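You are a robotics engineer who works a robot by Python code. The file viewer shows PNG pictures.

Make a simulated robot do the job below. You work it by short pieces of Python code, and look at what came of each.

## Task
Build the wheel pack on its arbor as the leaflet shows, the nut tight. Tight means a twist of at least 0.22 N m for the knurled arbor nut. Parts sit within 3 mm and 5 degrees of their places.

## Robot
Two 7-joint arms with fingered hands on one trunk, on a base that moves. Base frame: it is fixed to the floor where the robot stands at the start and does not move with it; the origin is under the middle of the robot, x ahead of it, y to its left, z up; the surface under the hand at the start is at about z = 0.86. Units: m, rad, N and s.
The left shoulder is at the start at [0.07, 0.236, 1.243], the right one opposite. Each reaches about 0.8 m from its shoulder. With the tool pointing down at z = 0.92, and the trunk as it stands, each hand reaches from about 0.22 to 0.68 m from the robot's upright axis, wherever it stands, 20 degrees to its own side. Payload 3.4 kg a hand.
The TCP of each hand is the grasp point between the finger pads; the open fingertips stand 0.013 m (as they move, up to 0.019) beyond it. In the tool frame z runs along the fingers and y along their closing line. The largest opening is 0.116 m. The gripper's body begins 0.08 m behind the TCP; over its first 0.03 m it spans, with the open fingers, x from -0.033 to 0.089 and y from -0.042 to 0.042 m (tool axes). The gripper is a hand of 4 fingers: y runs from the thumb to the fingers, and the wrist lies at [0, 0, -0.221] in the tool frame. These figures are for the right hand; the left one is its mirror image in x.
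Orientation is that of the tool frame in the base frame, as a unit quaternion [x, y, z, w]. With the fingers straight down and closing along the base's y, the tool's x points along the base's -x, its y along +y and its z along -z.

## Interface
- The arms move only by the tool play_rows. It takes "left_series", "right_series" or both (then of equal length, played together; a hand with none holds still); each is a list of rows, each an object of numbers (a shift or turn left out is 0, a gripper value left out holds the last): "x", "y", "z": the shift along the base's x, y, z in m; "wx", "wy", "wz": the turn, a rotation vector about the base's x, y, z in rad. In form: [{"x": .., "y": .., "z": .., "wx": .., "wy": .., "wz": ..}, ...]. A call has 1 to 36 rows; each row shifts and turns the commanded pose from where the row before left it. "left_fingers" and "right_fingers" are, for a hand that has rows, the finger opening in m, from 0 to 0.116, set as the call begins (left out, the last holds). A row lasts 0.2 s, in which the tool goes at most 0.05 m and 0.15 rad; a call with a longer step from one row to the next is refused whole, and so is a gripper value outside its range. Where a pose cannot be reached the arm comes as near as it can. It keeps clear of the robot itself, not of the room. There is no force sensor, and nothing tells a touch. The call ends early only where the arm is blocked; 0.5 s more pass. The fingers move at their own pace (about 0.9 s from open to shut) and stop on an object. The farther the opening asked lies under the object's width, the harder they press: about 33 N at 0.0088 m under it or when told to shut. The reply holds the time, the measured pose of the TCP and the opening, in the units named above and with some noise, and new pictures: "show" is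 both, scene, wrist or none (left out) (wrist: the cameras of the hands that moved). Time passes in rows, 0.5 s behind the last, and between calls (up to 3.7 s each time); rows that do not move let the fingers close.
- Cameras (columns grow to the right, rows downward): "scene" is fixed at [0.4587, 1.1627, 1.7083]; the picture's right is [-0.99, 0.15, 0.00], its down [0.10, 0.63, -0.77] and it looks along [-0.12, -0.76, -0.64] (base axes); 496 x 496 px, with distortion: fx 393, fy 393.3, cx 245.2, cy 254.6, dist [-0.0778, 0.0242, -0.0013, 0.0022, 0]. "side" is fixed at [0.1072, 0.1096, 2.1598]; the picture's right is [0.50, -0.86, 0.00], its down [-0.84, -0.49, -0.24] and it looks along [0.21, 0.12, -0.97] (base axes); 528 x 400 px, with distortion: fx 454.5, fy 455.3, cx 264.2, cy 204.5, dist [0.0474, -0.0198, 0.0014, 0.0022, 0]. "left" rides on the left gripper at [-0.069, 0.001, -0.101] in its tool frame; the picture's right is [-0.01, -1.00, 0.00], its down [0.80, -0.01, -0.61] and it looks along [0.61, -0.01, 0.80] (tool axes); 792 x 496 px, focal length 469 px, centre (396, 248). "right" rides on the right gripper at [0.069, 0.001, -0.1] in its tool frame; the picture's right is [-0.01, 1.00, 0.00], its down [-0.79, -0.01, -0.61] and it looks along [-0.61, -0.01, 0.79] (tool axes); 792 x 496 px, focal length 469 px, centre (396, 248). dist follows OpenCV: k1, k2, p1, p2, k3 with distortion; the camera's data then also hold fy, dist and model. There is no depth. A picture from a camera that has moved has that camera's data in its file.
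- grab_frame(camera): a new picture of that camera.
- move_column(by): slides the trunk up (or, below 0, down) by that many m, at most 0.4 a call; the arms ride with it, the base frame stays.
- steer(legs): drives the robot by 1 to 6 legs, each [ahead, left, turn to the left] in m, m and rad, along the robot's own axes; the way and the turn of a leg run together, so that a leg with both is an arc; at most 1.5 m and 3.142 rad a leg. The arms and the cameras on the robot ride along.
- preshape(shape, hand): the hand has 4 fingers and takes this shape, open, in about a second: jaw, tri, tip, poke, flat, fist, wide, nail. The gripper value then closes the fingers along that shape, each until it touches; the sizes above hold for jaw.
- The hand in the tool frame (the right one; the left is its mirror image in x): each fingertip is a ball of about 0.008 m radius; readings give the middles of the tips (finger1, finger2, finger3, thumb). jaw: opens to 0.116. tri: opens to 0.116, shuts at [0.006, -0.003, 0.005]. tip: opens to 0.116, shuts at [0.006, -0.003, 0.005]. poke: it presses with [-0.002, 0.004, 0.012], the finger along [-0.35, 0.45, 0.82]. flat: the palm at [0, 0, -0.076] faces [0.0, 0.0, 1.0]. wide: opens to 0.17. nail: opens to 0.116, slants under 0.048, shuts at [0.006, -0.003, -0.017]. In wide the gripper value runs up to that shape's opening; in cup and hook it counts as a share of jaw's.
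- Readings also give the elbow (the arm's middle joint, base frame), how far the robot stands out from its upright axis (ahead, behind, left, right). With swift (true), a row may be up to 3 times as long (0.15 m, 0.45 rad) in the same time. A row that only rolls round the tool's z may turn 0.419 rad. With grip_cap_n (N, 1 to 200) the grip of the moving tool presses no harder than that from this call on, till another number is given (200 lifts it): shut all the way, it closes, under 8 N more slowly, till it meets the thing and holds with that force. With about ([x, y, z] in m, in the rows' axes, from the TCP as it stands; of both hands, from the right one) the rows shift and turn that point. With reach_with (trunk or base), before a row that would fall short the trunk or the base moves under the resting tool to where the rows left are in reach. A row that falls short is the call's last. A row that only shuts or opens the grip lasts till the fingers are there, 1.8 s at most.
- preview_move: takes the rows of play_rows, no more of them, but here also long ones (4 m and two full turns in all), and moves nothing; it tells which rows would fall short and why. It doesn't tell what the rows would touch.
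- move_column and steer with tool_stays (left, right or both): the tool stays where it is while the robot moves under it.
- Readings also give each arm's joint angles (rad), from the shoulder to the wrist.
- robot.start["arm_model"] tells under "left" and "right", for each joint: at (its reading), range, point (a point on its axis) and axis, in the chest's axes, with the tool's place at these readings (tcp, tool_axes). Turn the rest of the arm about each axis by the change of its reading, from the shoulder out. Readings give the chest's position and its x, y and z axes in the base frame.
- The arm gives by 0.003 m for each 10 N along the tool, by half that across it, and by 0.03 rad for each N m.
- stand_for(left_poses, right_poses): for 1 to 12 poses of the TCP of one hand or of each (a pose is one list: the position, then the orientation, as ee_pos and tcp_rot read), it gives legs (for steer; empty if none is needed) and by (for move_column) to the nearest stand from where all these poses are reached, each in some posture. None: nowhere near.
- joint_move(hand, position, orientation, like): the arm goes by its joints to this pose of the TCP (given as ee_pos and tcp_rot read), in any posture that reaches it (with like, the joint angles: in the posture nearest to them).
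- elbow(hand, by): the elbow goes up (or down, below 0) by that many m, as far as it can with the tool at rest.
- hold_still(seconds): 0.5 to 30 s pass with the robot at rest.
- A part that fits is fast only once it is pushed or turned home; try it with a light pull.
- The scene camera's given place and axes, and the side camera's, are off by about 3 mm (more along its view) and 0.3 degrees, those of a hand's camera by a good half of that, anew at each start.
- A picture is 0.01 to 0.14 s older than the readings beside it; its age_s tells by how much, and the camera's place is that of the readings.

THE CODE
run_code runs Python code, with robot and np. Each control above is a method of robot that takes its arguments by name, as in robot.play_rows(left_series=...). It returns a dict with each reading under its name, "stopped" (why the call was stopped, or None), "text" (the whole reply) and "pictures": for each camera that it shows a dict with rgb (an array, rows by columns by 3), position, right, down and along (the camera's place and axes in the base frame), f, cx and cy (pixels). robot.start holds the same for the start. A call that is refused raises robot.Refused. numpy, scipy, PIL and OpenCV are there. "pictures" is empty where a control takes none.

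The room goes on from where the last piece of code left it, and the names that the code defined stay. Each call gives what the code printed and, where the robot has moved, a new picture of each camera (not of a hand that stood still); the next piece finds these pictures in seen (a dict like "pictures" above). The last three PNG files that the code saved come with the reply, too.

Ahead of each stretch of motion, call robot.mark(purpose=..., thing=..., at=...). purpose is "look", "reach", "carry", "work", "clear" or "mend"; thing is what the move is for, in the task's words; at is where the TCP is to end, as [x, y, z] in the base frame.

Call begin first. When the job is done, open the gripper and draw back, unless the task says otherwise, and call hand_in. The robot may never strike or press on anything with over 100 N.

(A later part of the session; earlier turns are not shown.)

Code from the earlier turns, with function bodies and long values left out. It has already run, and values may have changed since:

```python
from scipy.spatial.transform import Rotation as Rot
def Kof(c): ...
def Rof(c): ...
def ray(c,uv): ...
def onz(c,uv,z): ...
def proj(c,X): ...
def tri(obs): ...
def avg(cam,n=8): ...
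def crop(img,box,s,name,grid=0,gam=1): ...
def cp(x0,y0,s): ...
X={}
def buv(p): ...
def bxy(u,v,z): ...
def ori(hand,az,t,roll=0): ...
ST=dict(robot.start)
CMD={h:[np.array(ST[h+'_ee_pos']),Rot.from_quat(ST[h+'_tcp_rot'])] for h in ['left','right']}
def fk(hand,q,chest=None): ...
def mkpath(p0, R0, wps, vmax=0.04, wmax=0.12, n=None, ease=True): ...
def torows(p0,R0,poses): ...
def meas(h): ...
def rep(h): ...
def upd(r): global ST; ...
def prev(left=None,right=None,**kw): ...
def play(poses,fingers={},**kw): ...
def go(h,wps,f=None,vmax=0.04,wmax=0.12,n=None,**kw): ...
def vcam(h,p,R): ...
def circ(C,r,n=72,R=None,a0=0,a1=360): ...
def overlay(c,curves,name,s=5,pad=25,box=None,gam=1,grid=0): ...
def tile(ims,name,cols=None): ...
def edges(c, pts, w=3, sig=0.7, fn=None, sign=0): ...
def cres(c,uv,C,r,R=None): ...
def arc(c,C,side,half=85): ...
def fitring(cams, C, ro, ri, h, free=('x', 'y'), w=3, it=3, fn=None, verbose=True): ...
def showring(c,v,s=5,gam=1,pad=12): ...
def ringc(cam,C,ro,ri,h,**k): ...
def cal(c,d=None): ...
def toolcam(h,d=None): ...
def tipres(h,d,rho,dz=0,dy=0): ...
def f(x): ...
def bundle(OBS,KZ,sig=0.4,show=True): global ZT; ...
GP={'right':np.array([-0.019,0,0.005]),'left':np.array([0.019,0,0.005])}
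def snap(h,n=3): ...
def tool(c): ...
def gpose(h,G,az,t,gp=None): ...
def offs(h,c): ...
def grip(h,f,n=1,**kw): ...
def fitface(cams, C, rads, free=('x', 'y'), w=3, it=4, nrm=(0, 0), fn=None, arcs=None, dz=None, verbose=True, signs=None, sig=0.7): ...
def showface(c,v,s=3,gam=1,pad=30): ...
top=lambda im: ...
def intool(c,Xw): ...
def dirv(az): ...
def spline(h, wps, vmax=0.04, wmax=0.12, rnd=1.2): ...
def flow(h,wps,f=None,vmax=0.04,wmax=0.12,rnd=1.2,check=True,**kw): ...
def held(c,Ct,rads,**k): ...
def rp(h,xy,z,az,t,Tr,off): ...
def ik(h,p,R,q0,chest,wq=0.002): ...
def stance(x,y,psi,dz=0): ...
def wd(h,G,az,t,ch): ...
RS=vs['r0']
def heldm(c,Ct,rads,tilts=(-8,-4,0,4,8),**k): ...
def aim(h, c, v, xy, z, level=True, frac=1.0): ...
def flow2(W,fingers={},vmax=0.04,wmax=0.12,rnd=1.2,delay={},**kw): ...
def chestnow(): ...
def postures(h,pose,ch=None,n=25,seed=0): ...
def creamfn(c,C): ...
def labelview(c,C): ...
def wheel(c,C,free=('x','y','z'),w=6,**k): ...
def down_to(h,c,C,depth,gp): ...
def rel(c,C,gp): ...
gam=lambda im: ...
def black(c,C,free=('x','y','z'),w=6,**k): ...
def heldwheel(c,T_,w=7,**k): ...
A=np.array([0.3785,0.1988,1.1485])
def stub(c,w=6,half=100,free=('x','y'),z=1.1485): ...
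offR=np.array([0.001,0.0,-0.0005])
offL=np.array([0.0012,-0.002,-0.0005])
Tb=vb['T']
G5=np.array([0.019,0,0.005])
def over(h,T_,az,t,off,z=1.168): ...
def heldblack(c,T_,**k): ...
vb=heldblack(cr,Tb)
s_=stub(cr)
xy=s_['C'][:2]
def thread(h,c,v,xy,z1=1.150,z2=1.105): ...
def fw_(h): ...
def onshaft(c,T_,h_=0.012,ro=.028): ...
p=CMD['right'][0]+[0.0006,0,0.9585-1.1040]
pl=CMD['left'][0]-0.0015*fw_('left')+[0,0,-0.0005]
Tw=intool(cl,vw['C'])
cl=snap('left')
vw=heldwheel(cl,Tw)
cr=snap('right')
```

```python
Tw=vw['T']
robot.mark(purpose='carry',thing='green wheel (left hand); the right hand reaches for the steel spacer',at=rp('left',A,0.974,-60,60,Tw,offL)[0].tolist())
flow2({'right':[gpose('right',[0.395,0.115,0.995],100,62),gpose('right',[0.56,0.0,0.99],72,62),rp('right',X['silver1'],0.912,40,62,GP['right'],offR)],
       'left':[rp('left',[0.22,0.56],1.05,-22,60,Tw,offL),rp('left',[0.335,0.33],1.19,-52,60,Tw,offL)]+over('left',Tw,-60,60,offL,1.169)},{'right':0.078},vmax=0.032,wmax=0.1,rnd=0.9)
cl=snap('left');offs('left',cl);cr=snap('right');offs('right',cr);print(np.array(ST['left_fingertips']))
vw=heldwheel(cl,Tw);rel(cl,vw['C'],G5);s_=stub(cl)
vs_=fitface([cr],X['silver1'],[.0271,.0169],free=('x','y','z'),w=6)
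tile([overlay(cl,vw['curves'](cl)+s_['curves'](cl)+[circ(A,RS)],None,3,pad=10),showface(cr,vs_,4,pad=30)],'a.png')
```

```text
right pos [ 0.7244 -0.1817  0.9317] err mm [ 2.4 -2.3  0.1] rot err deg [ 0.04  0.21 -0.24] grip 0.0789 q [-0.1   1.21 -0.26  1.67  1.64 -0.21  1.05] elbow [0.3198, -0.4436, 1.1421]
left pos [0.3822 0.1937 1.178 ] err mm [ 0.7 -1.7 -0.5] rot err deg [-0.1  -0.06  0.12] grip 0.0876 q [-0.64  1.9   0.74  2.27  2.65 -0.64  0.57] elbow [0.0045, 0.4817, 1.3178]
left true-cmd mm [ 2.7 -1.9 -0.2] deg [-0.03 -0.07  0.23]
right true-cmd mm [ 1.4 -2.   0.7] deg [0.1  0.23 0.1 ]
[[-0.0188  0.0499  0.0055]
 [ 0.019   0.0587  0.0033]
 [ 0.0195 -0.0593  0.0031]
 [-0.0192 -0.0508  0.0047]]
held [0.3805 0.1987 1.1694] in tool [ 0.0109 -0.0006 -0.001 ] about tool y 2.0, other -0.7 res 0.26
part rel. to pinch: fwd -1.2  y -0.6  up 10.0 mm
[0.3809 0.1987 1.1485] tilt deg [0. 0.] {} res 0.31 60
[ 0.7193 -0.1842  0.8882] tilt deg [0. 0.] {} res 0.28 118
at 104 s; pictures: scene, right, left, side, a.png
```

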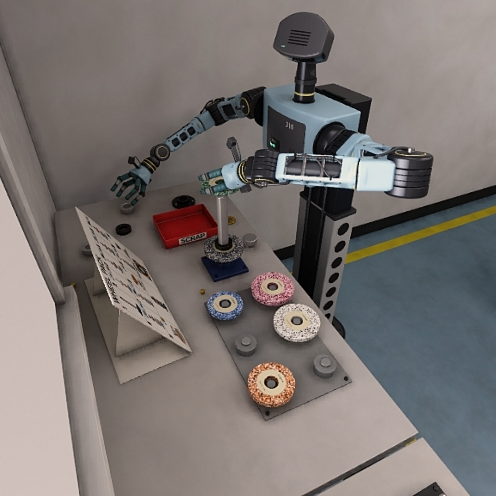

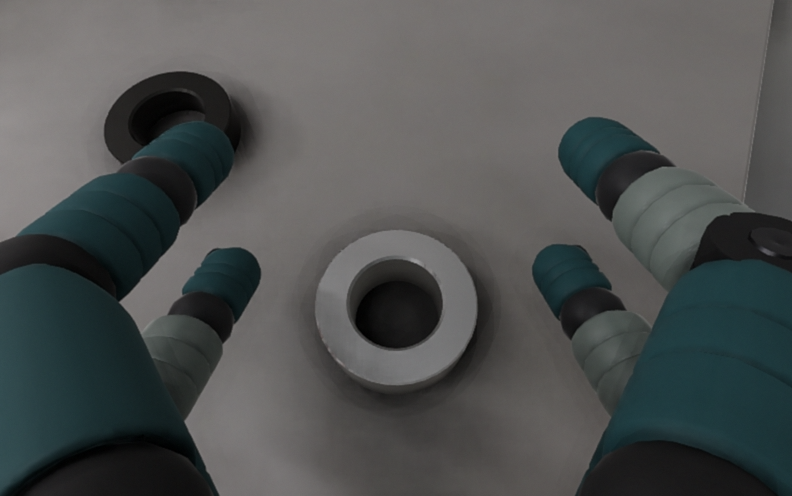

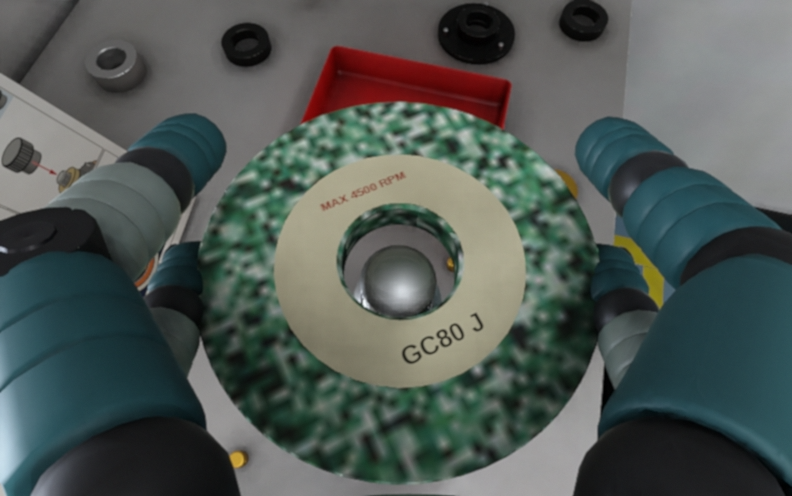

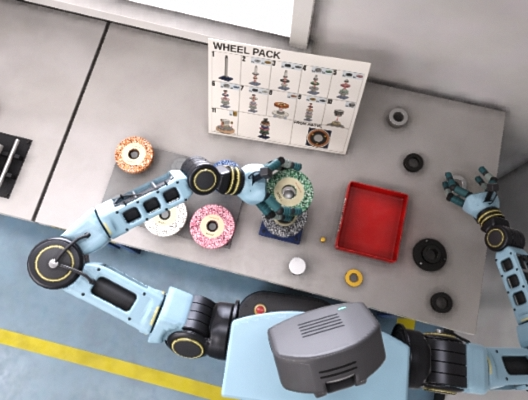

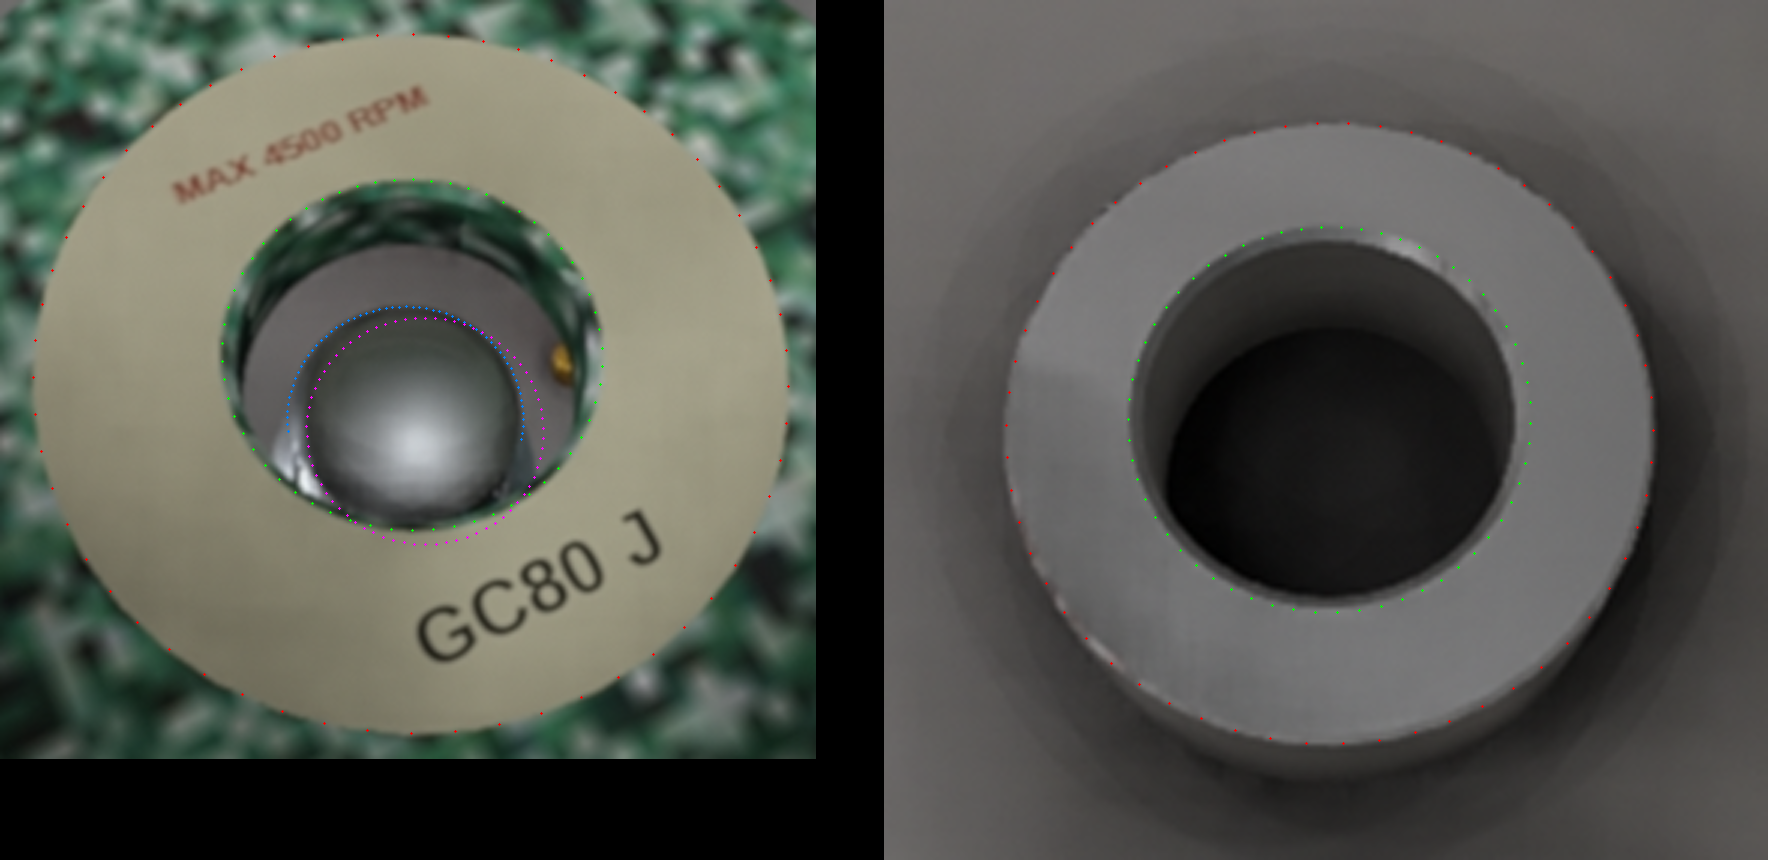

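```python
def steel(c,C,free=('x','y','z'),w=6,**k): return fitface([c],C,[.0278,.0162],free=free,w=w,**k)
vs_=steel(cr,vs_['C'])
xy=s_['C'][:2]
r=prev(left=[aim('left',cl,vw,xy,z) for z in np.linspace(1.15,0.974,10)])
if 'fall short' not in r['text']:
    play({'left':thread('left',cl,vw,xy),'right':mkpath(*CMD['right'],[down_to('right',cr,vs_['C'],0.010,GP['right'])],vmax=0.012)})
    cl=snap('left');cr=snap('right')
    vw2=heldwheel(cl,vw['T'],arcs=[('near',130),('near',70)],tilts=(-3,0,3));rel(cl,vw2['C'],G5)
    vs_=steel(cr,vs_['C']);rel(cr,vs_['C'],GP['right'])
```

```text
[ 0.7203 -0.1833  0.884 ] tilt deg [0. 0.] {} res 0.34 120
left hand would fall short: row 9, 10 (row 9: joint 1, 5 at its end (1 is at the shoulder); short by 0.02 m and 0.0 rad; another posture of the arm reaches the last pose; with reach_with the robot looks for a place from which the rows are in reach)
left fingertips at the last pose, as now bent (base frame): [[0.432, 0.209, 0.997], [0.43, 0.231, 0.964], [0.327, 0.172, 0.966], [0.344, 0.159, 0.998]]
at 104 s; pictures: scene, side
```

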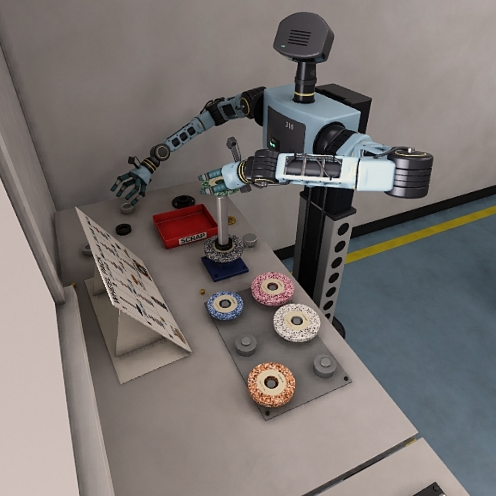

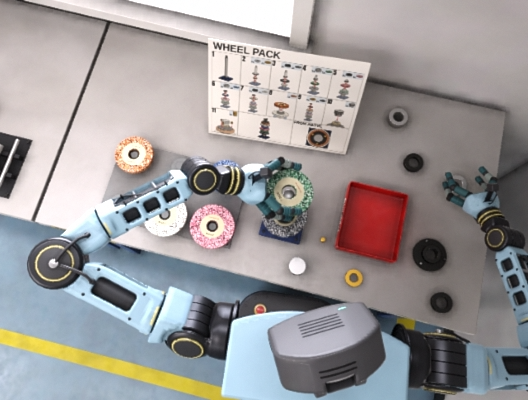

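```python
def turned(pose,deg,xy):
    Rz=Rot.from_rotvec([0,0,np.radians(deg)]);c=np.array([xy[0],xy[1],0]);return (c+Rz.apply(pose[0]-c),Rz*pose[1])
for d in [-15,-30,-45,10]:
    print(d,end=': ')
    ps=[turned(aim('left',cl,vw,xy,z),d*min(1,i/4),xy) for i,z in enumerate(np.linspace(1.15,0.974,10))]
    t=robot.preview_move(left_series=torows(*CMD['left'],ps))['text'];print(t.split('\n')[0])
q=np.array(ST['left_joint angles'])
for z in [1.15,1.1,1.05,1.0,0.974]:
    q,e=ik('left',*aim('left',cl,vw,xy,z),q,chestnow());print(z,np.round(q,2),round(e,4),np.round(fk('left',q,chestnow())[2][3],2))
```

```text
-15: left hand would fall short: row 7, 8, 9, 10 (row 7: joint 1, 5 at its end (1 is at the shoulder); short by 0.017 m and 0.0 rad; another posture of the arm reaches the last pose; with reach_with the robot looks for a place from which the rows are in reach)
-30: left hand would fall short: row 5, 6, 7, 8, 9, 10 (row 5: joint 1, 5 at its end (1 is at the shoulder); short by 0.016 m and 0.105 rad; another posture of the arm reaches the last pose; with reach_with the robot looks for a place from which the rows are in reach)
-45: left hand would fall short: row 4, 5, 6, 7, 8, 9, 10 (row 4: joint 1, 5 at its end (1 is at the shoulder); short by 0.011 m and 0.105 rad; another posture of the arm reaches the last pose; with reach_with the robot looks for a place from which the rows are in reach)
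10: left hand would fall short: row 9, 10 (row 9: joint 1, 5 at its end (1 is at the shoulder); short by 0.008 m and 0.0 rad; another posture of the arm reaches the last pose; with reach_with the robot looks for a place from which the rows are in reach)
1.15 [-0.73  1.88  0.74  2.26  2.68 -0.62  0.46] 0.0 [0.01 0.48 1.31]
1.1 [-0.89  1.89  0.72  2.26  2.68 -0.54  0.31] 0.0 [0.02 0.49 1.29]
1.05 [-1.09  1.92  0.76  2.22  2.72 -0.46  0.13] 0.0 [0.03 0.49 1.28]
1.0 [-1.1   1.99  0.64  2.2   2.81 -0.36 -0.03] 0.0136 [0.05 0.49 1.28]
0.974 [-1.1   2.03  0.59  2.2   2.81 -0.31 -0.05] 0.0253 [0.06 0.49 1.29]
at 104 s; pictures: scene, side
```

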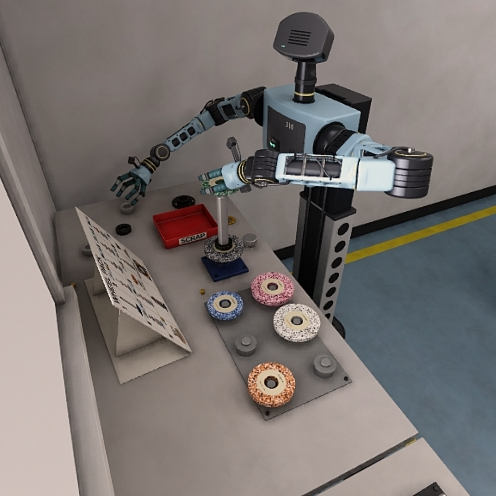

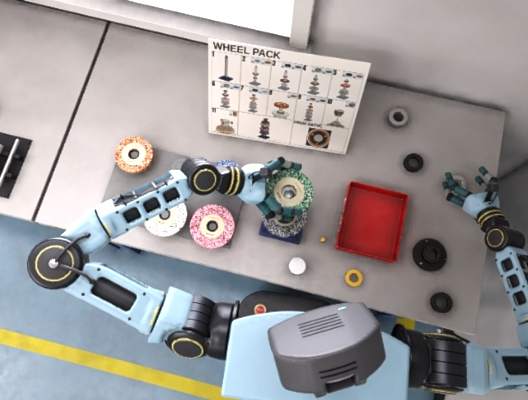

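```python
for d in [15,20,25]:
    print(d,end=': ')
    ps=[turned(aim('left',cl,vw,xy,z),d*np.clip((i-3)/5,0,1),xy) for i,z in enumerate(np.linspace(1.15,0.974,10))]
    t=robot.preview_move(left_series=torows(*CMD['left'],ps))['text'];print(t.split('\n')[0])
for dz in [-0.05,-0.07]:
    ch=chestnow();ch=(ch[0]+[0,0,dz],ch[1]);q=np.array(ST['left_joint angles'])
    for z in [1.17,1.1,1.05,1.0,0.974]:
        q,e=ik('left',*aim('left',cl,vw,xy,z),q,ch);print(dz,z,np.round(q,2),round(e,4),np.round(fk('left',q,ch)[2][3],2))
```

```text
15: left hand would fall short: row 9, 10 (row 9: joint 1, 5 at its end (1 is at the shoulder); short by 0.006 m and 0.017 rad; another posture of the arm reaches the last pose; with reach_with the robot looks for a place from which the rows are in reach)
20: every row is in reach
25: every row is in reach
-0.05 1.17 [-0.58  1.91  0.81  2.21  2.73 -0.74  0.62] 0.0 [0.   0.48 1.28]
-0.05 1.1 [-0.73  1.88  0.74  2.26  2.68 -0.62  0.46] 0.0 [0.01 0.48 1.26]
-0.05 1.05 [-0.89  1.89  0.72  2.26  2.68 -0.54  0.31] 0.0 [0.02 0.49 1.24]
-0.05 1.0 [-1.09  1.92  0.75  2.22  2.72 -0.46  0.13] 0.0 [0.03 0.49 1.23]
-0.05 0.974 [-1.1   1.96  0.69  2.2   2.81 -0.41 -0.  ] 0.0038 [0.04 0.49 1.23]
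-0.07 1.17 [-0.55  1.92  0.84  2.18  2.76 -0.77  0.65] 0.0 [0.   0.48 1.26]
-0.07 1.1 [-0.68  1.89  0.76  2.25  2.69 -0.65  0.51] 0.0 [0.   0.48 1.24]
-0.07 1.05 [-0.82  1.89  0.73  2.26  2.68 -0.57  0.38] 0.0 [0.01 0.49 1.23]
-0.07 1.0 [-1.    1.91  0.74  2.24  2.7  -0.49  0.21] 0.0 [0.03 0.49 1.22]
-0.07 0.974 [-1.1   1.93  0.75  2.21  2.74 -0.46  0.1 ] 0.0 [0.03 0.49 1.21]
at 104 s; pictures: scene, side
```

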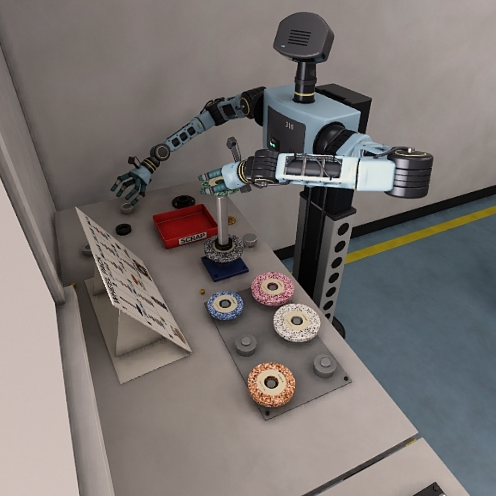

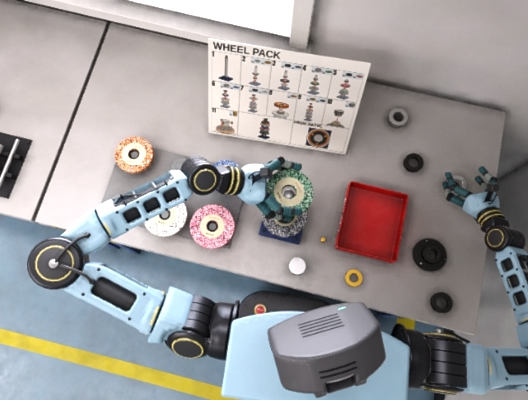

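```python
robot.mark(purpose='carry',thing='green wheel',at=rp('left',A,0.974,-60,60,Tw,offL)[0].tolist())
r=upd(robot.move_column(by=-0.08,tool_stays='both'));rep('left');rep('right');print(ST['chest position'])
cl=snap('left');offs('left',cl);cr=snap('right');offs('right',cr)
vw=heldwheel(cl,vw['T']);rel(cl,vw['C'],G5);s_=stub(cl);vs_=steel(cr,vs_['C'])
xy=s_['C'][:2]
r=prev(left=[aim('left',cl,vw,xy,z) for z in np.linspace(1.15,0.970,10)])
```

```text
left pos [0.3819 0.1947 1.1784] err mm [ 0.4 -0.7 -0.1] rot err deg [0.03 0.17 0.11] grip 0.0876 q [-0.5   1.96  0.84  2.18  2.74 -0.79  0.71] elbow [0.0024, 0.4741, 1.2589]
right pos [ 0.7241 -0.1813  0.9343] err mm [ 2.1 -1.9  2.7] rot err deg [ 0.13  0.25 -0.18] grip 0.0789 q [-0.13  1.58 -0.26  1.84  1.65 -0.11  1.38] elbow [0.3341, -0.4596, 1.1559]
[0.0553, -0.0265, 1.1648]
left true-cmd mm [ 1.8 -3.   0.3] deg [0.17 0.07 0.22]
right true-cmd mm [ 1.2 -0.7  1.4] deg [ 0.21  0.25 -0.05]
held [0.3796 0.1975 1.1698] in tool [ 0.0109 -0.0006 -0.0009] about tool y 2.4, other -0.8 res 0.25
part rel. to pinch: fwd -1.1  y -0.6  up 9.9 mm
[0.3799 0.1972 1.1485] tilt deg [0. 0.] {} res 0.26 60
[ 0.7201 -0.1829  0.8841] tilt deg [0. 0.] {} res 0.3 120
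every row is in reach
left fingertips at the last pose, as now bent (base frame): [[0.432, 0.209, 0.993], [0.429, 0.23, 0.96], [0.327, 0.171, 0.962], [0.344, 0.159, 0.994]]
at 105 s; pictures: scene, side
```

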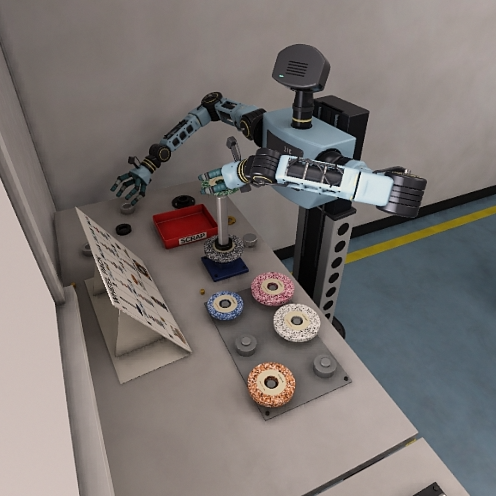

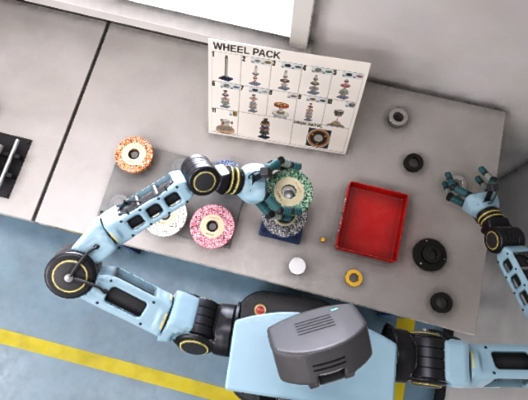

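```python
robot.mark(purpose='reach',thing='steel spacer',at=gpose('right',vs_['C'],40,62)[0].tolist())
r=upd(robot.elbow(hand='right',by=-0.12));rep('right')
cr=snap('right');offs('right',cr);vs_=steel(cr,vs_['C'])
cl=snap('left');vw=heldwheel(cl,vw['T']);s_=stub(cl);xy=s_['C'][:2]
robot.mark(purpose='carry',thing='green wheel (left hand); the right hand reaches for the steel spacer',at=rp('left',A,0.974,-60,60,Tw,offL)[0].tolist())
play({'left':thread('left',cl,vw,xy),'right':mkpath(*CMD['right'],[down_to('right',cr,vs_['C'],0.010,GP['right'])],vmax=0.012)})
cl=snap('left');cr=snap('right')
vw2=heldwheel(cl,vw['T'],arcs=[('near',130),('near',70)],tilts=(-3,0,3));rel(cl,vw2['C'],G5)
vs_=steel(cr,vs_['C']);rel(cr,vs_['C'],GP['right'])
```

```text
right pos [ 0.7244 -0.1817  0.9342] err mm [ 2.4 -2.3  2.6] rot err deg [ 0.19  0.21 -0.  ] grip 0.0789 q [-0.13  1.57 -0.26  1.83  1.67 -0.11  1.36] elbow [0.3332, -0.4611, 1.1552]
right true-cmd mm [ 1.5 -1.1  1.2] deg [ 0.2   0.21 -0.01]
[ 0.7203 -0.1833  0.8838] tilt deg [0. 0.] {} res 0.29 120
held [0.3784 0.1989 1.169 ] in tool [ 0.011  -0.0006 -0.0009] about tool y 2.2, other -0.7 res 0.26
[0.3789 0.1986 1.1485] tilt deg [0. 0.] {} res 0.27 60
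left pos [0.3825 0.1936 1.115 ] err mm [ 0.6 -1.9  0.3] rot err deg [0.15 0.03 0.08] grip 0.0878 q [-0.68  1.88  0.83  2.26  2.66 -0.68  0.6 ] elbow [0.0051, 0.4852, 1.2308]
right pos [ 0.7256 -0.1812  0.8921] err mm [ 3.2 -1.9  0.4] rot err deg [ 0.19  0.21 -0.  ] grip 0.0789 q [-0.09  1.39 -0.29  1.77  1.59 -0.17  1.27] elbow [0.327, -0.4556, 1.1028]
held [0.3805 0.1977 1.1054] in tool [ 0.0109 -0.0006 -0.0011] about tool y 0.1, other -0.1 res 0.25
part rel. to pinch: fwd -1.5  y -0.6  up 10.1 mm
[ 0.7213 -0.1822  0.8835] tilt deg [0. 0.] {} res 0.46 120
part rel. to pinch: fwd -0.4  y -0.3  up 9.9 mm
at 108 s; pictures: scene, right, left, side
```

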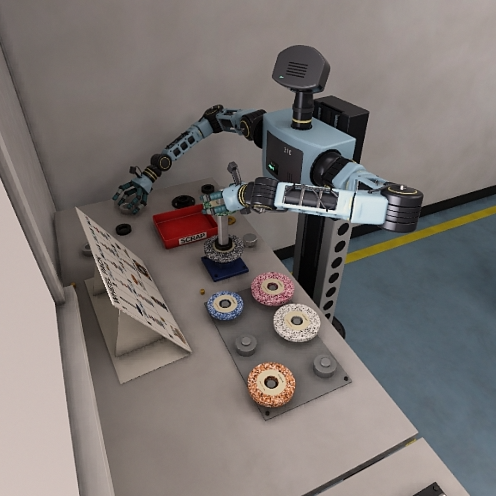

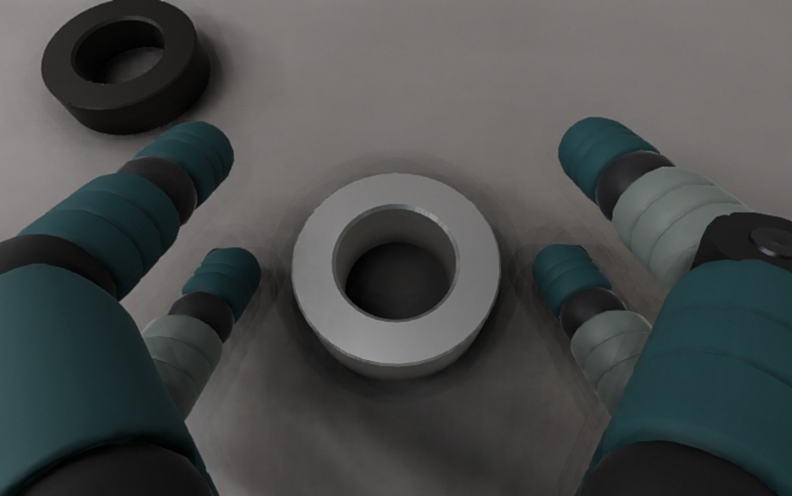

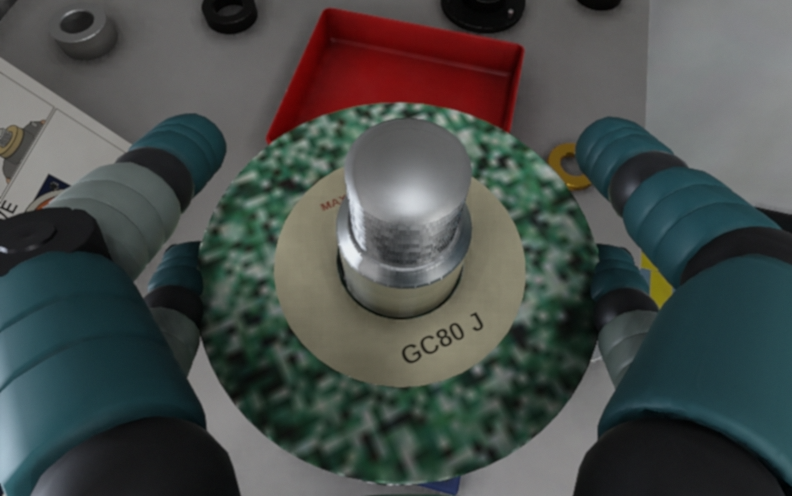

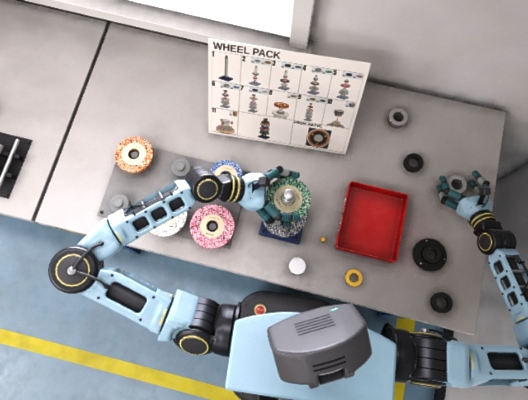

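```python
p=CMD['left'][0]+[-0.0006,-0.0003,0.9735-vw2['z']]
flow2({'left':[(p,None)],'right':[(CMD['right'][0]+[0,0,0.00001],None)]},{'right':0.036},vmax=0.02)
cl=snap('left');v1_=heldwheel(cl,vw2['T'],arcs=[('near',120),('near',70)],tilts=(0,))
cr=snap('right');vs_=steel(cr,vs_['C']);rel(cr,vs_['C'],GP['right']);Ts=intool(cr,vs_['C']);print(np.array(ST['right_fingertips']))
robot.mark(purpose='carry',thing='steel spacer (right hand); the left hand lets the green wheel go',at=rp('right',A,0.998,100,62,Ts,offR)[0].tolist())
play({'left':[tuple(CMD['left'])],'right':mkpath(*CMD['right'],[(CMD['right'][0]+[0,0,0.02],None)],vmax=0.005)},{'left':0.14})
print(np.array(ST['left_fingertips']))
cl=snap('left');v2_=heldwheel(cl,v1_['T'],arcs=[('near',120),('near',70)],tilts=(0,))
def heldsteel(c,T_,**k): return heldm(c,T_,[.0278,.0162],w=6,**k)
cr=snap('right');vs_=heldsteel(cr,Ts);rel(cr,vs_['C'],GP['right'])
```

```text
left pos [0.3822 0.1944 0.983 ] err mm [ 0.9 -0.8  0.2] rot err deg [-0.02 -0.05  0.01] grip 0.0878 q [-1.07  1.91  0.77  2.24  2.66 -0.46  0.2 ] elbow [0.0296, 0.4888, 1.1945]
right pos [ 0.7247 -0.1821  0.8937] err mm [ 2.3 -2.8  2. ] rot err deg [ 0.19  0.21 -0.  ] grip 0.0393 q [-0.1   1.39 -0.28  1.76  1.61 -0.16  1.26] elbow [0.327, -0.4556, 1.1028]
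held [0.3789 0.1987 0.9739] in tool [ 0.0103 -0.0004 -0.0011] about tool y -0.1, other -0.1 res 0.24
[ 0.7203 -0.1833  0.8836] tilt deg [0. 0.] {} res 0.42 120
part rel. to pinch: fwd 0.3  y -0.3  up 9.9 mm
[[ 0.0188  0.0259  0.0042]
 [-0.0188  0.0337  0.0057]
 [-0.0192 -0.0331  0.0066]
 [ 0.0189 -0.0259  0.0049]]
left pos [0.3802 0.1953 0.9818] err mm [-1.1  0.1 -1. ] rot err deg [0.15 0.03 0.08] grip 0.1404 q [-1.07  1.9   0.76  2.25  2.66 -0.46  0.2 ] elbow [0.0249, 0.4905, 1.1971]
right pos [ 0.7252 -0.1814  0.9114] err mm [ 2.8 -2.1 -0.3] rot err deg [ 0.19  0.21 -0.  ] grip 0.0393 q [-0.12  1.48 -0.27  1.8   1.6  -0.14  1.34] elbow [0.3318, -0.4579, 1.1249]
[[-0.0182  0.0781 -0.003 ]
 [ 0.0192  0.0786 -0.0026]
 [ 0.0191 -0.0768 -0.0016]
 [-0.0185 -0.0777 -0.0033]]
held [0.3786 0.1981 0.9742] in tool [ 0.0091 -0.0001 -0.0001] about tool y -0.1, other -0.2 res 0.25
held [ 0.7213 -0.1831  0.9009] in tool [-0.0112  0.0001  0.0016] about tool y 0.9, other 0.2 res 0.28
part rel. to pinch: fwd 0.6  y 0.1  up 8.5 mm
at 113 s; pictures: scene, right, left, side
```

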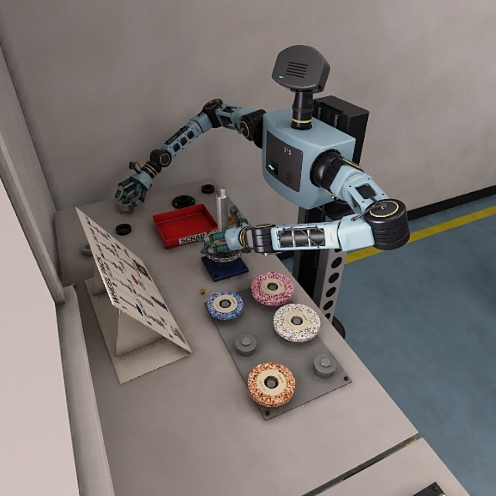

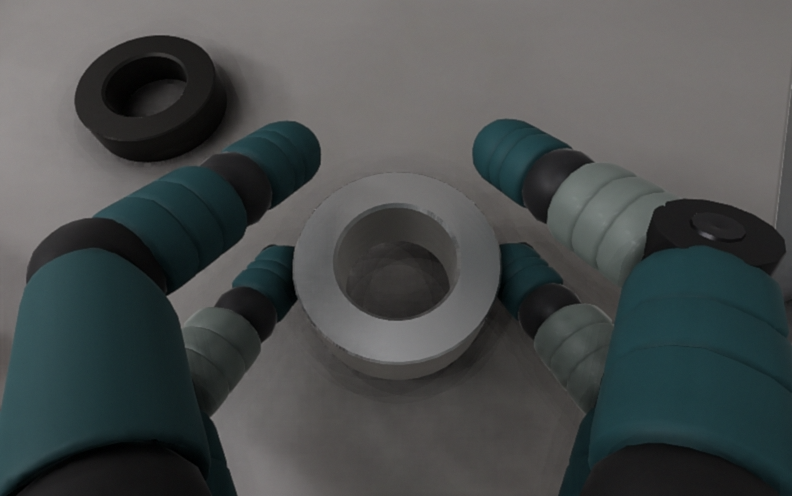

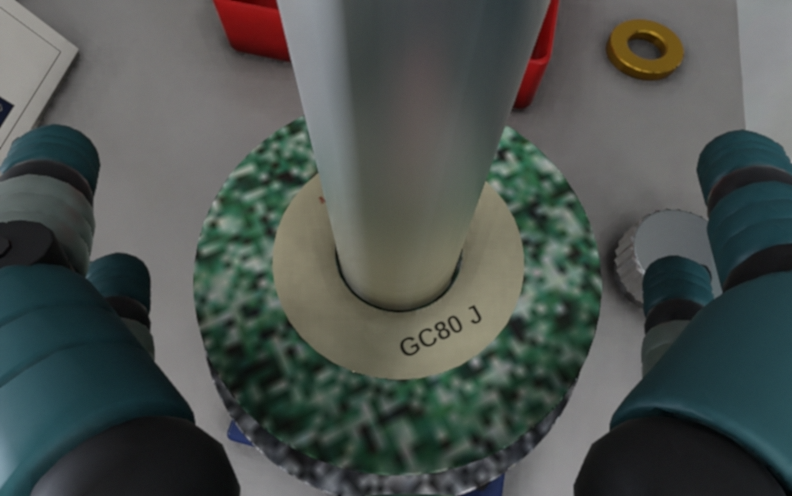

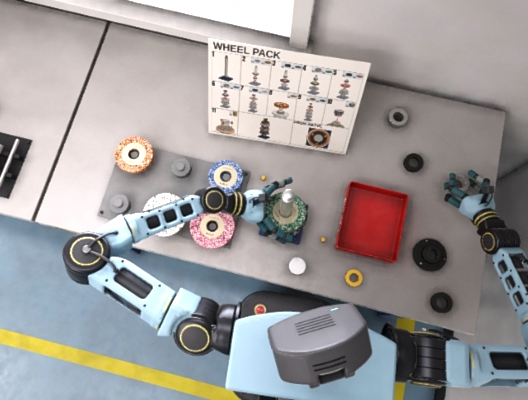

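```python
Ts=vs_['T'];offR=np.array([0.0012,-0.0005,0.0]);G3=np.array([0.019,0,0.002])
X['pink']=np.array([0.2545,0.3597,0.905])
WL=[gpose('left',[0.335,0.275,1.0],-60,61,G3),rp('left',X['pink'],0.985,-60,60,G3,offL),rp('left',X['pink'],0.933,-60,60,G3,offL)]
WR=[rp('right',[0.66,-0.07],1.04,55,62,Ts,offR),rp('right',[0.47,0.15],1.195,85,62,Ts,offR),rp('right',A,1.197,100,62,Ts,offR),rp('right',A,1.178,100,62,Ts,offR)]
def pv(h,wps):
    t=robot.preview_move(**{h+'_series':torows(*CMD[h],wps)})['text'];print(h,t.split('\n')[0]);return 'fall short' not in t
pv('left',WL+[rp('left',X['pink'],0.894,-60,60,G3,offL),rp('left',[0.29,0.32],1.19,-60,60,G3,offL),rp('left',A,1.19,-60,60,G3,offL),rp('left',A,1.1,-60,60,G3,offL),rp('left',A,1.005,-60,60,G3,offL)])
pv('right',WR+[rp('right',A,z,100,62,Ts,offR) for z in(1.1,1.05,0.995)])
```

```text
left every row is in reach
right every row is in reach
at 113 s; pictures: scene, side
```

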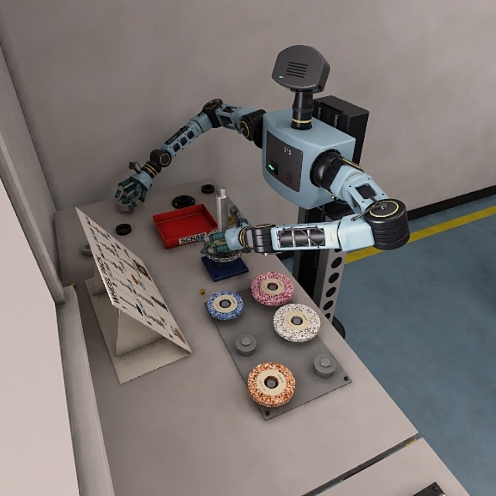

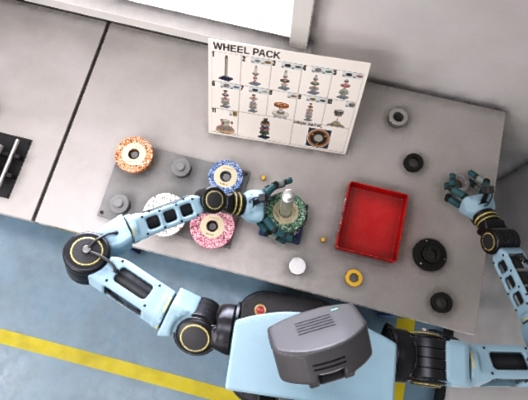

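```python
robot.mark(purpose='carry',thing='steel spacer (right hand); the left hand reaches for the pink wheel',at=rp('right',A,0.998,100,62,Ts,offR)[0].tolist())
flow2({'left':WL,'right':WR},{'left':0.141},vmax=0.034,wmax=0.1,rnd=0.9)
cl=snap('left');offs('left',cl);cr=snap('right');offs('right',cr)
vs_=heldsteel(cr,Ts);rel(cr,vs_['C'],GP['right']);s_=stub(cr,half=75);vw=wheel(cl,X['pink'])
tile([overlay(cr,vs_['curves'](cr)+s_['curves'](cr)+[circ(A,RS)],None,4,pad=10,gam=0.8),showface(cl,vw,2,pad=90)],'a.png')
```

```text
left pos [0.2584 0.3553 0.9507] err mm [ 1.2  0.3 -0.3] rot err deg [ 0.15  0.03 -0.2 ] grip 0.1401 q [-0.78  1.07  0.68  2.08  2.21 -1.33  0.17] elbow [-0.1263, 0.4238, 1.0684]
right pos [0.379  0.2032 1.1889] err mm [2.5 0.1 0.2] rot err deg [-0.07  0.17 -0.05] grip 0.0393 q [-0.75  2.46  1.19  2.13  2.4  -0.34  1.33] elbow [0.4176, -0.296, 1.3238]
left true-cmd mm [ 2.7 -2.1 -0.7] deg [ 0.14  0.06 -0.06]
right true-cmd mm [ 1.2 -1.1 -0.7] deg [-0.06  0.1   0.09]
held [0.3787 0.1984 1.1766] in tool [-0.0117  0.0004  0.002 ] about tool y 1.6, other 0.2 res 0.36
part rel. to pinch: fwd 0.8  y 0.4  up 7.8 mm
[0.3786 0.1982 1.1485] tilt deg [0. 0.] {} res 0.26 59
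[0.2565 0.3592 0.9049] tilt deg [0. 0.] {} res 0.27 120
at 119 s; pictures: scene, right, left, side, a.png
```

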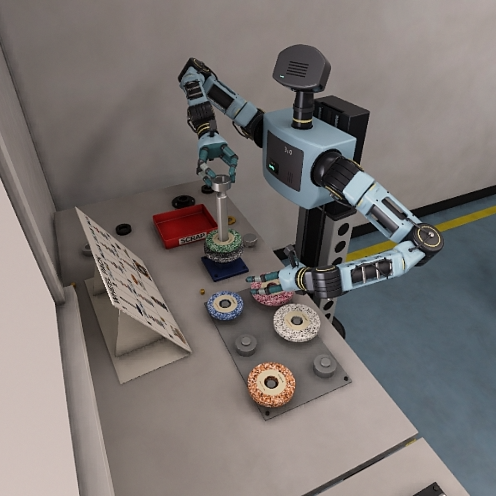

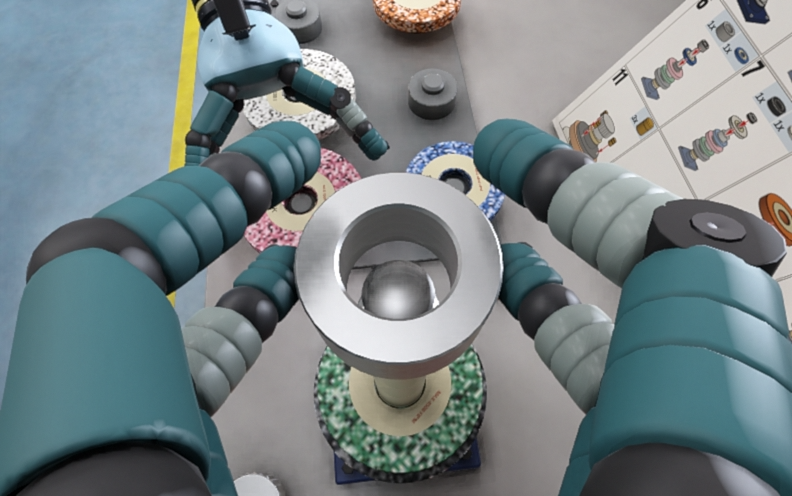

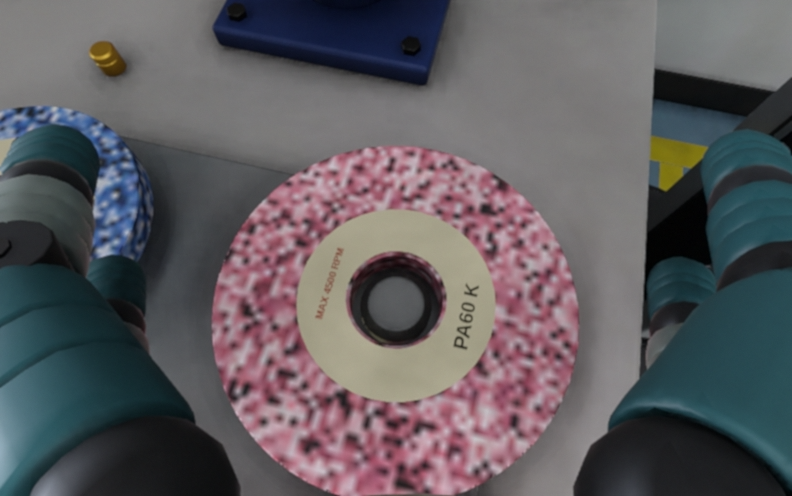

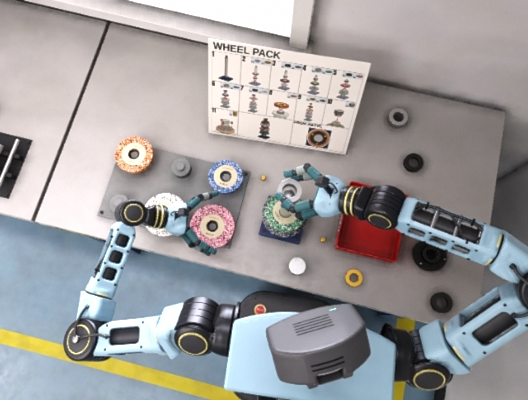

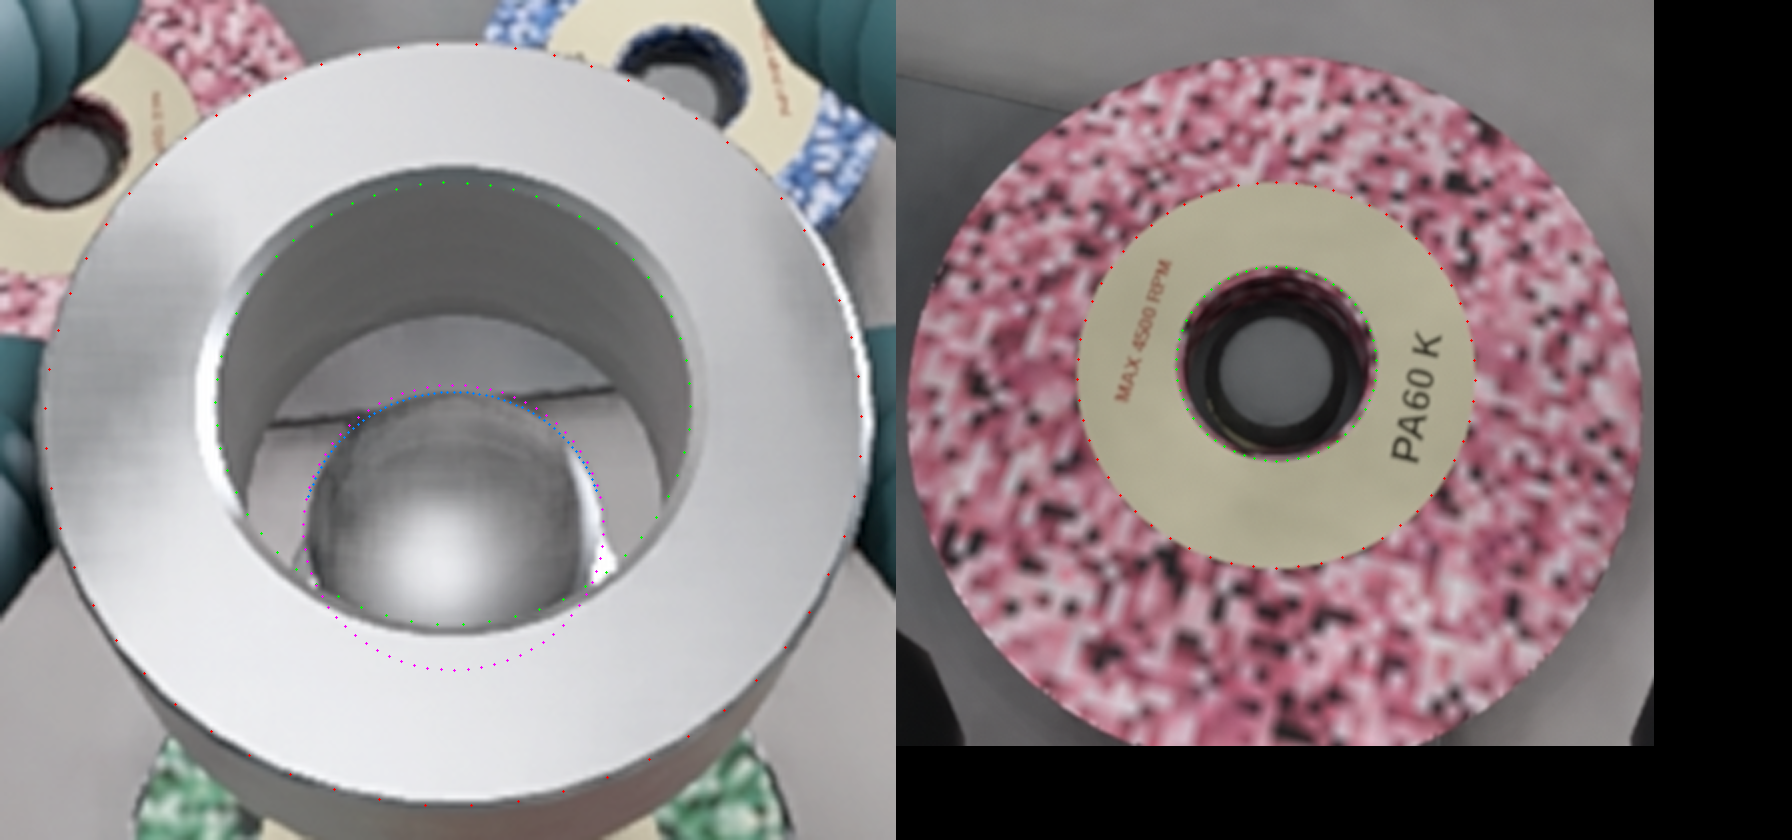

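```python
xy=s_['C'][:2]
pv('right',[aim('right',cr,vs_,xy,z) for z in np.linspace(1.16,0.99,20)])
q=np.array(ST['right_joint angles'])
for z in np.linspace(1.16,0.995,8):
    q,e=ik('right',*aim('right',cr,vs_,xy,z),q,chestnow());print(round(z,3),np.round(q,2),round(e,4),np.round(fk('right',q,chestnow())[2][3],2))
```

```text
right every row is in reach
1.16 [-0.74  2.49  1.15  2.14  2.38 -0.32  1.34] 0.0 [ 0.42 -0.29  1.33]
1.136 [-0.76  2.5   1.1   2.17  2.35 -0.25  1.34] 0.0 [ 0.42 -0.28  1.33]
1.113 [-0.79  2.52  1.06  2.2   2.24 -0.19  1.4 ] 0.0 [ 0.43 -0.28  1.32]
1.089 [-0.86  2.52  1.05  2.22  1.97 -0.16  1.6 ] 0.0001 [ 0.44 -0.27  1.31]
1.066 [-0.94  2.52  1.05  2.23  1.64 -0.14  1.87] 0.0002 [ 0.45 -0.27  1.29]
1.042 [-1.1   2.48  1.12  2.23  1.34 -0.2   2.05] 0.0001 [ 0.46 -0.27  1.26]
1.019 [-1.1   2.52  1.04  2.23  1.   -0.15  2.36] 0.0009 [ 0.46 -0.26  1.26]
0.995 [-1.1   2.52  0.97  2.24  0.54 -0.11  2.77] 0.0106 [ 0.46 -0.26  1.26]
at 119 s; pictures: scene, side
```

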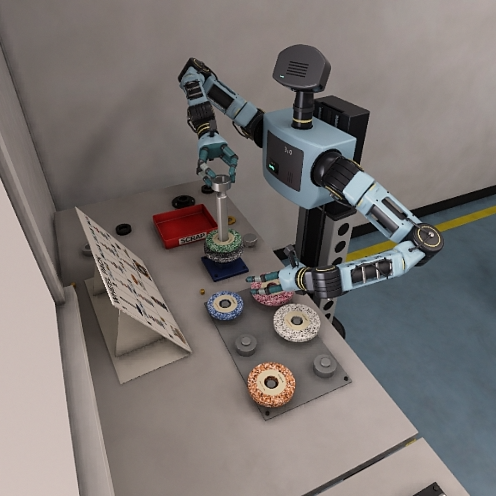

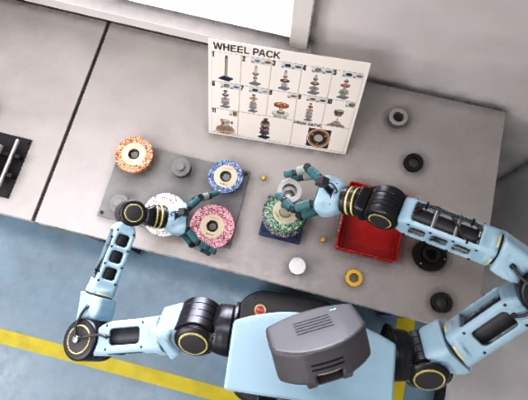

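```python
for d in [-10,-16,-22]:
    q=np.array(ST['right_joint angles']);print(d)
    for z in np.linspace(1.16,0.995,8):
        q,e=ik('right',*turned(aim('right',cr,vs_,xy,z),d*np.clip((1.11-z)/0.1,0,1),xy),q,chestnow());print(round(z,3),np.round(q,2),round(e,4),np.round(fk('right',q,chestnow())[2][3],2))
```

```text
-10
1.16 [-0.74  2.49  1.15  2.14  2.38 -0.32  1.34] 0.0 [ 0.42 -0.29  1.33]
1.136 [-0.76  2.5   1.1   2.17  2.35 -0.25  1.34] 0.0 [ 0.42 -0.28  1.33]
1.113 [-0.79  2.52  1.06  2.2   2.24 -0.19  1.4 ] 0.0 [ 0.43 -0.28  1.32]
1.089 [-0.86  2.52  1.06  2.24  1.67 -0.16  1.93] 0.0003 [ 0.43 -0.27  1.31]
1.066 [-1.09  2.46  1.21  2.27  1.2  -0.32  2.28] 0.0001 [ 0.46 -0.28  1.26]
1.042 [-1.1   2.49  1.14  2.29  0.85 -0.32  2.62] 0.0001 [ 0.46 -0.27  1.26]
1.019 [-1.1   2.52  1.06  2.32  0.54 -0.34  2.91] 0.0049 [ 0.46 -0.26  1.26]
0.995 [-1.1   2.52  1.01  2.32  0.47 -0.32  2.95] 0.016 [ 0.46 -0.26  1.26]
-16
1.16 [-0.74  2.49  1.15  2.14  2.38 -0.32  1.34] 0.0 [ 0.42 -0.29  1.33]
1.136 [-0.76  2.5   1.1   2.17  2.35 -0.25  1.34] 0.0 [ 0.42 -0.28  1.33]
1.113 [-0.79  2.52  1.06  2.2   2.24 -0.19  1.4 ] 0.0 [ 0.43 -0.28  1.32]
1.089 [-0.86  2.51  1.07  2.25  1.5  -0.18  2.11] 0.0003 [ 0.44 -0.27  1.31]
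1.066 [-1.1   2.46  1.22  2.29  1.06 -0.37  2.44] 0.0001 [ 0.46 -0.28  1.26]
1.042 [-1.1   2.51  1.15  2.33  0.71 -0.42  2.8 ] 0.0001 [ 0.46 -0.26  1.26]
1.019 [-1.1   2.52  1.09  2.35  0.56 -0.45  2.95] 0.0109 [ 0.46 -0.26  1.26]
0.995 [-1.1   2.52  1.05  2.35  0.54 -0.43  2.95] 0.0235 [ 0.46 -0.26  1.26]
-22
1.16 [-0.74  2.49  1.15  2.14  2.38 -0.32  1.34] 0.0 [ 0.42 -0.29  1.33]
1.136 [-0.76  2.5   1.1   2.17  2.35 -0.25  1.34] 0.0 [ 0.42 -0.28  1.33]
1.113 [-0.79  2.52  1.06  2.2   2.24 -0.19  1.4 ] 0.0 [ 0.43 -0.28  1.32]
1.089 [-0.98  2.47  1.19  2.26  1.38 -0.29  2.18] 0.0002 [ 0.45 -0.28  1.28]
1.066 [-1.1   2.47  1.23  2.31  0.95 -0.42  2.58] 0.0001 [ 0.46 -0.27  1.26]
1.042 [-1.1   2.52  1.17  2.36  0.64 -0.5   2.91] 0.0029 [ 0.46 -0.26  1.26]
1.019 [-1.1   2.52  1.13  2.38  0.63 -0.55  2.95] 0.0196 [ 0.46 -0.26  1.26]
0.995 [-1.1   2.52  1.08  2.37  0.61 -0.53  2.95] 0.0329 [ 0.46 -0.26  1.26]
at 119 s; pictures: none, as the robot has not moved
```

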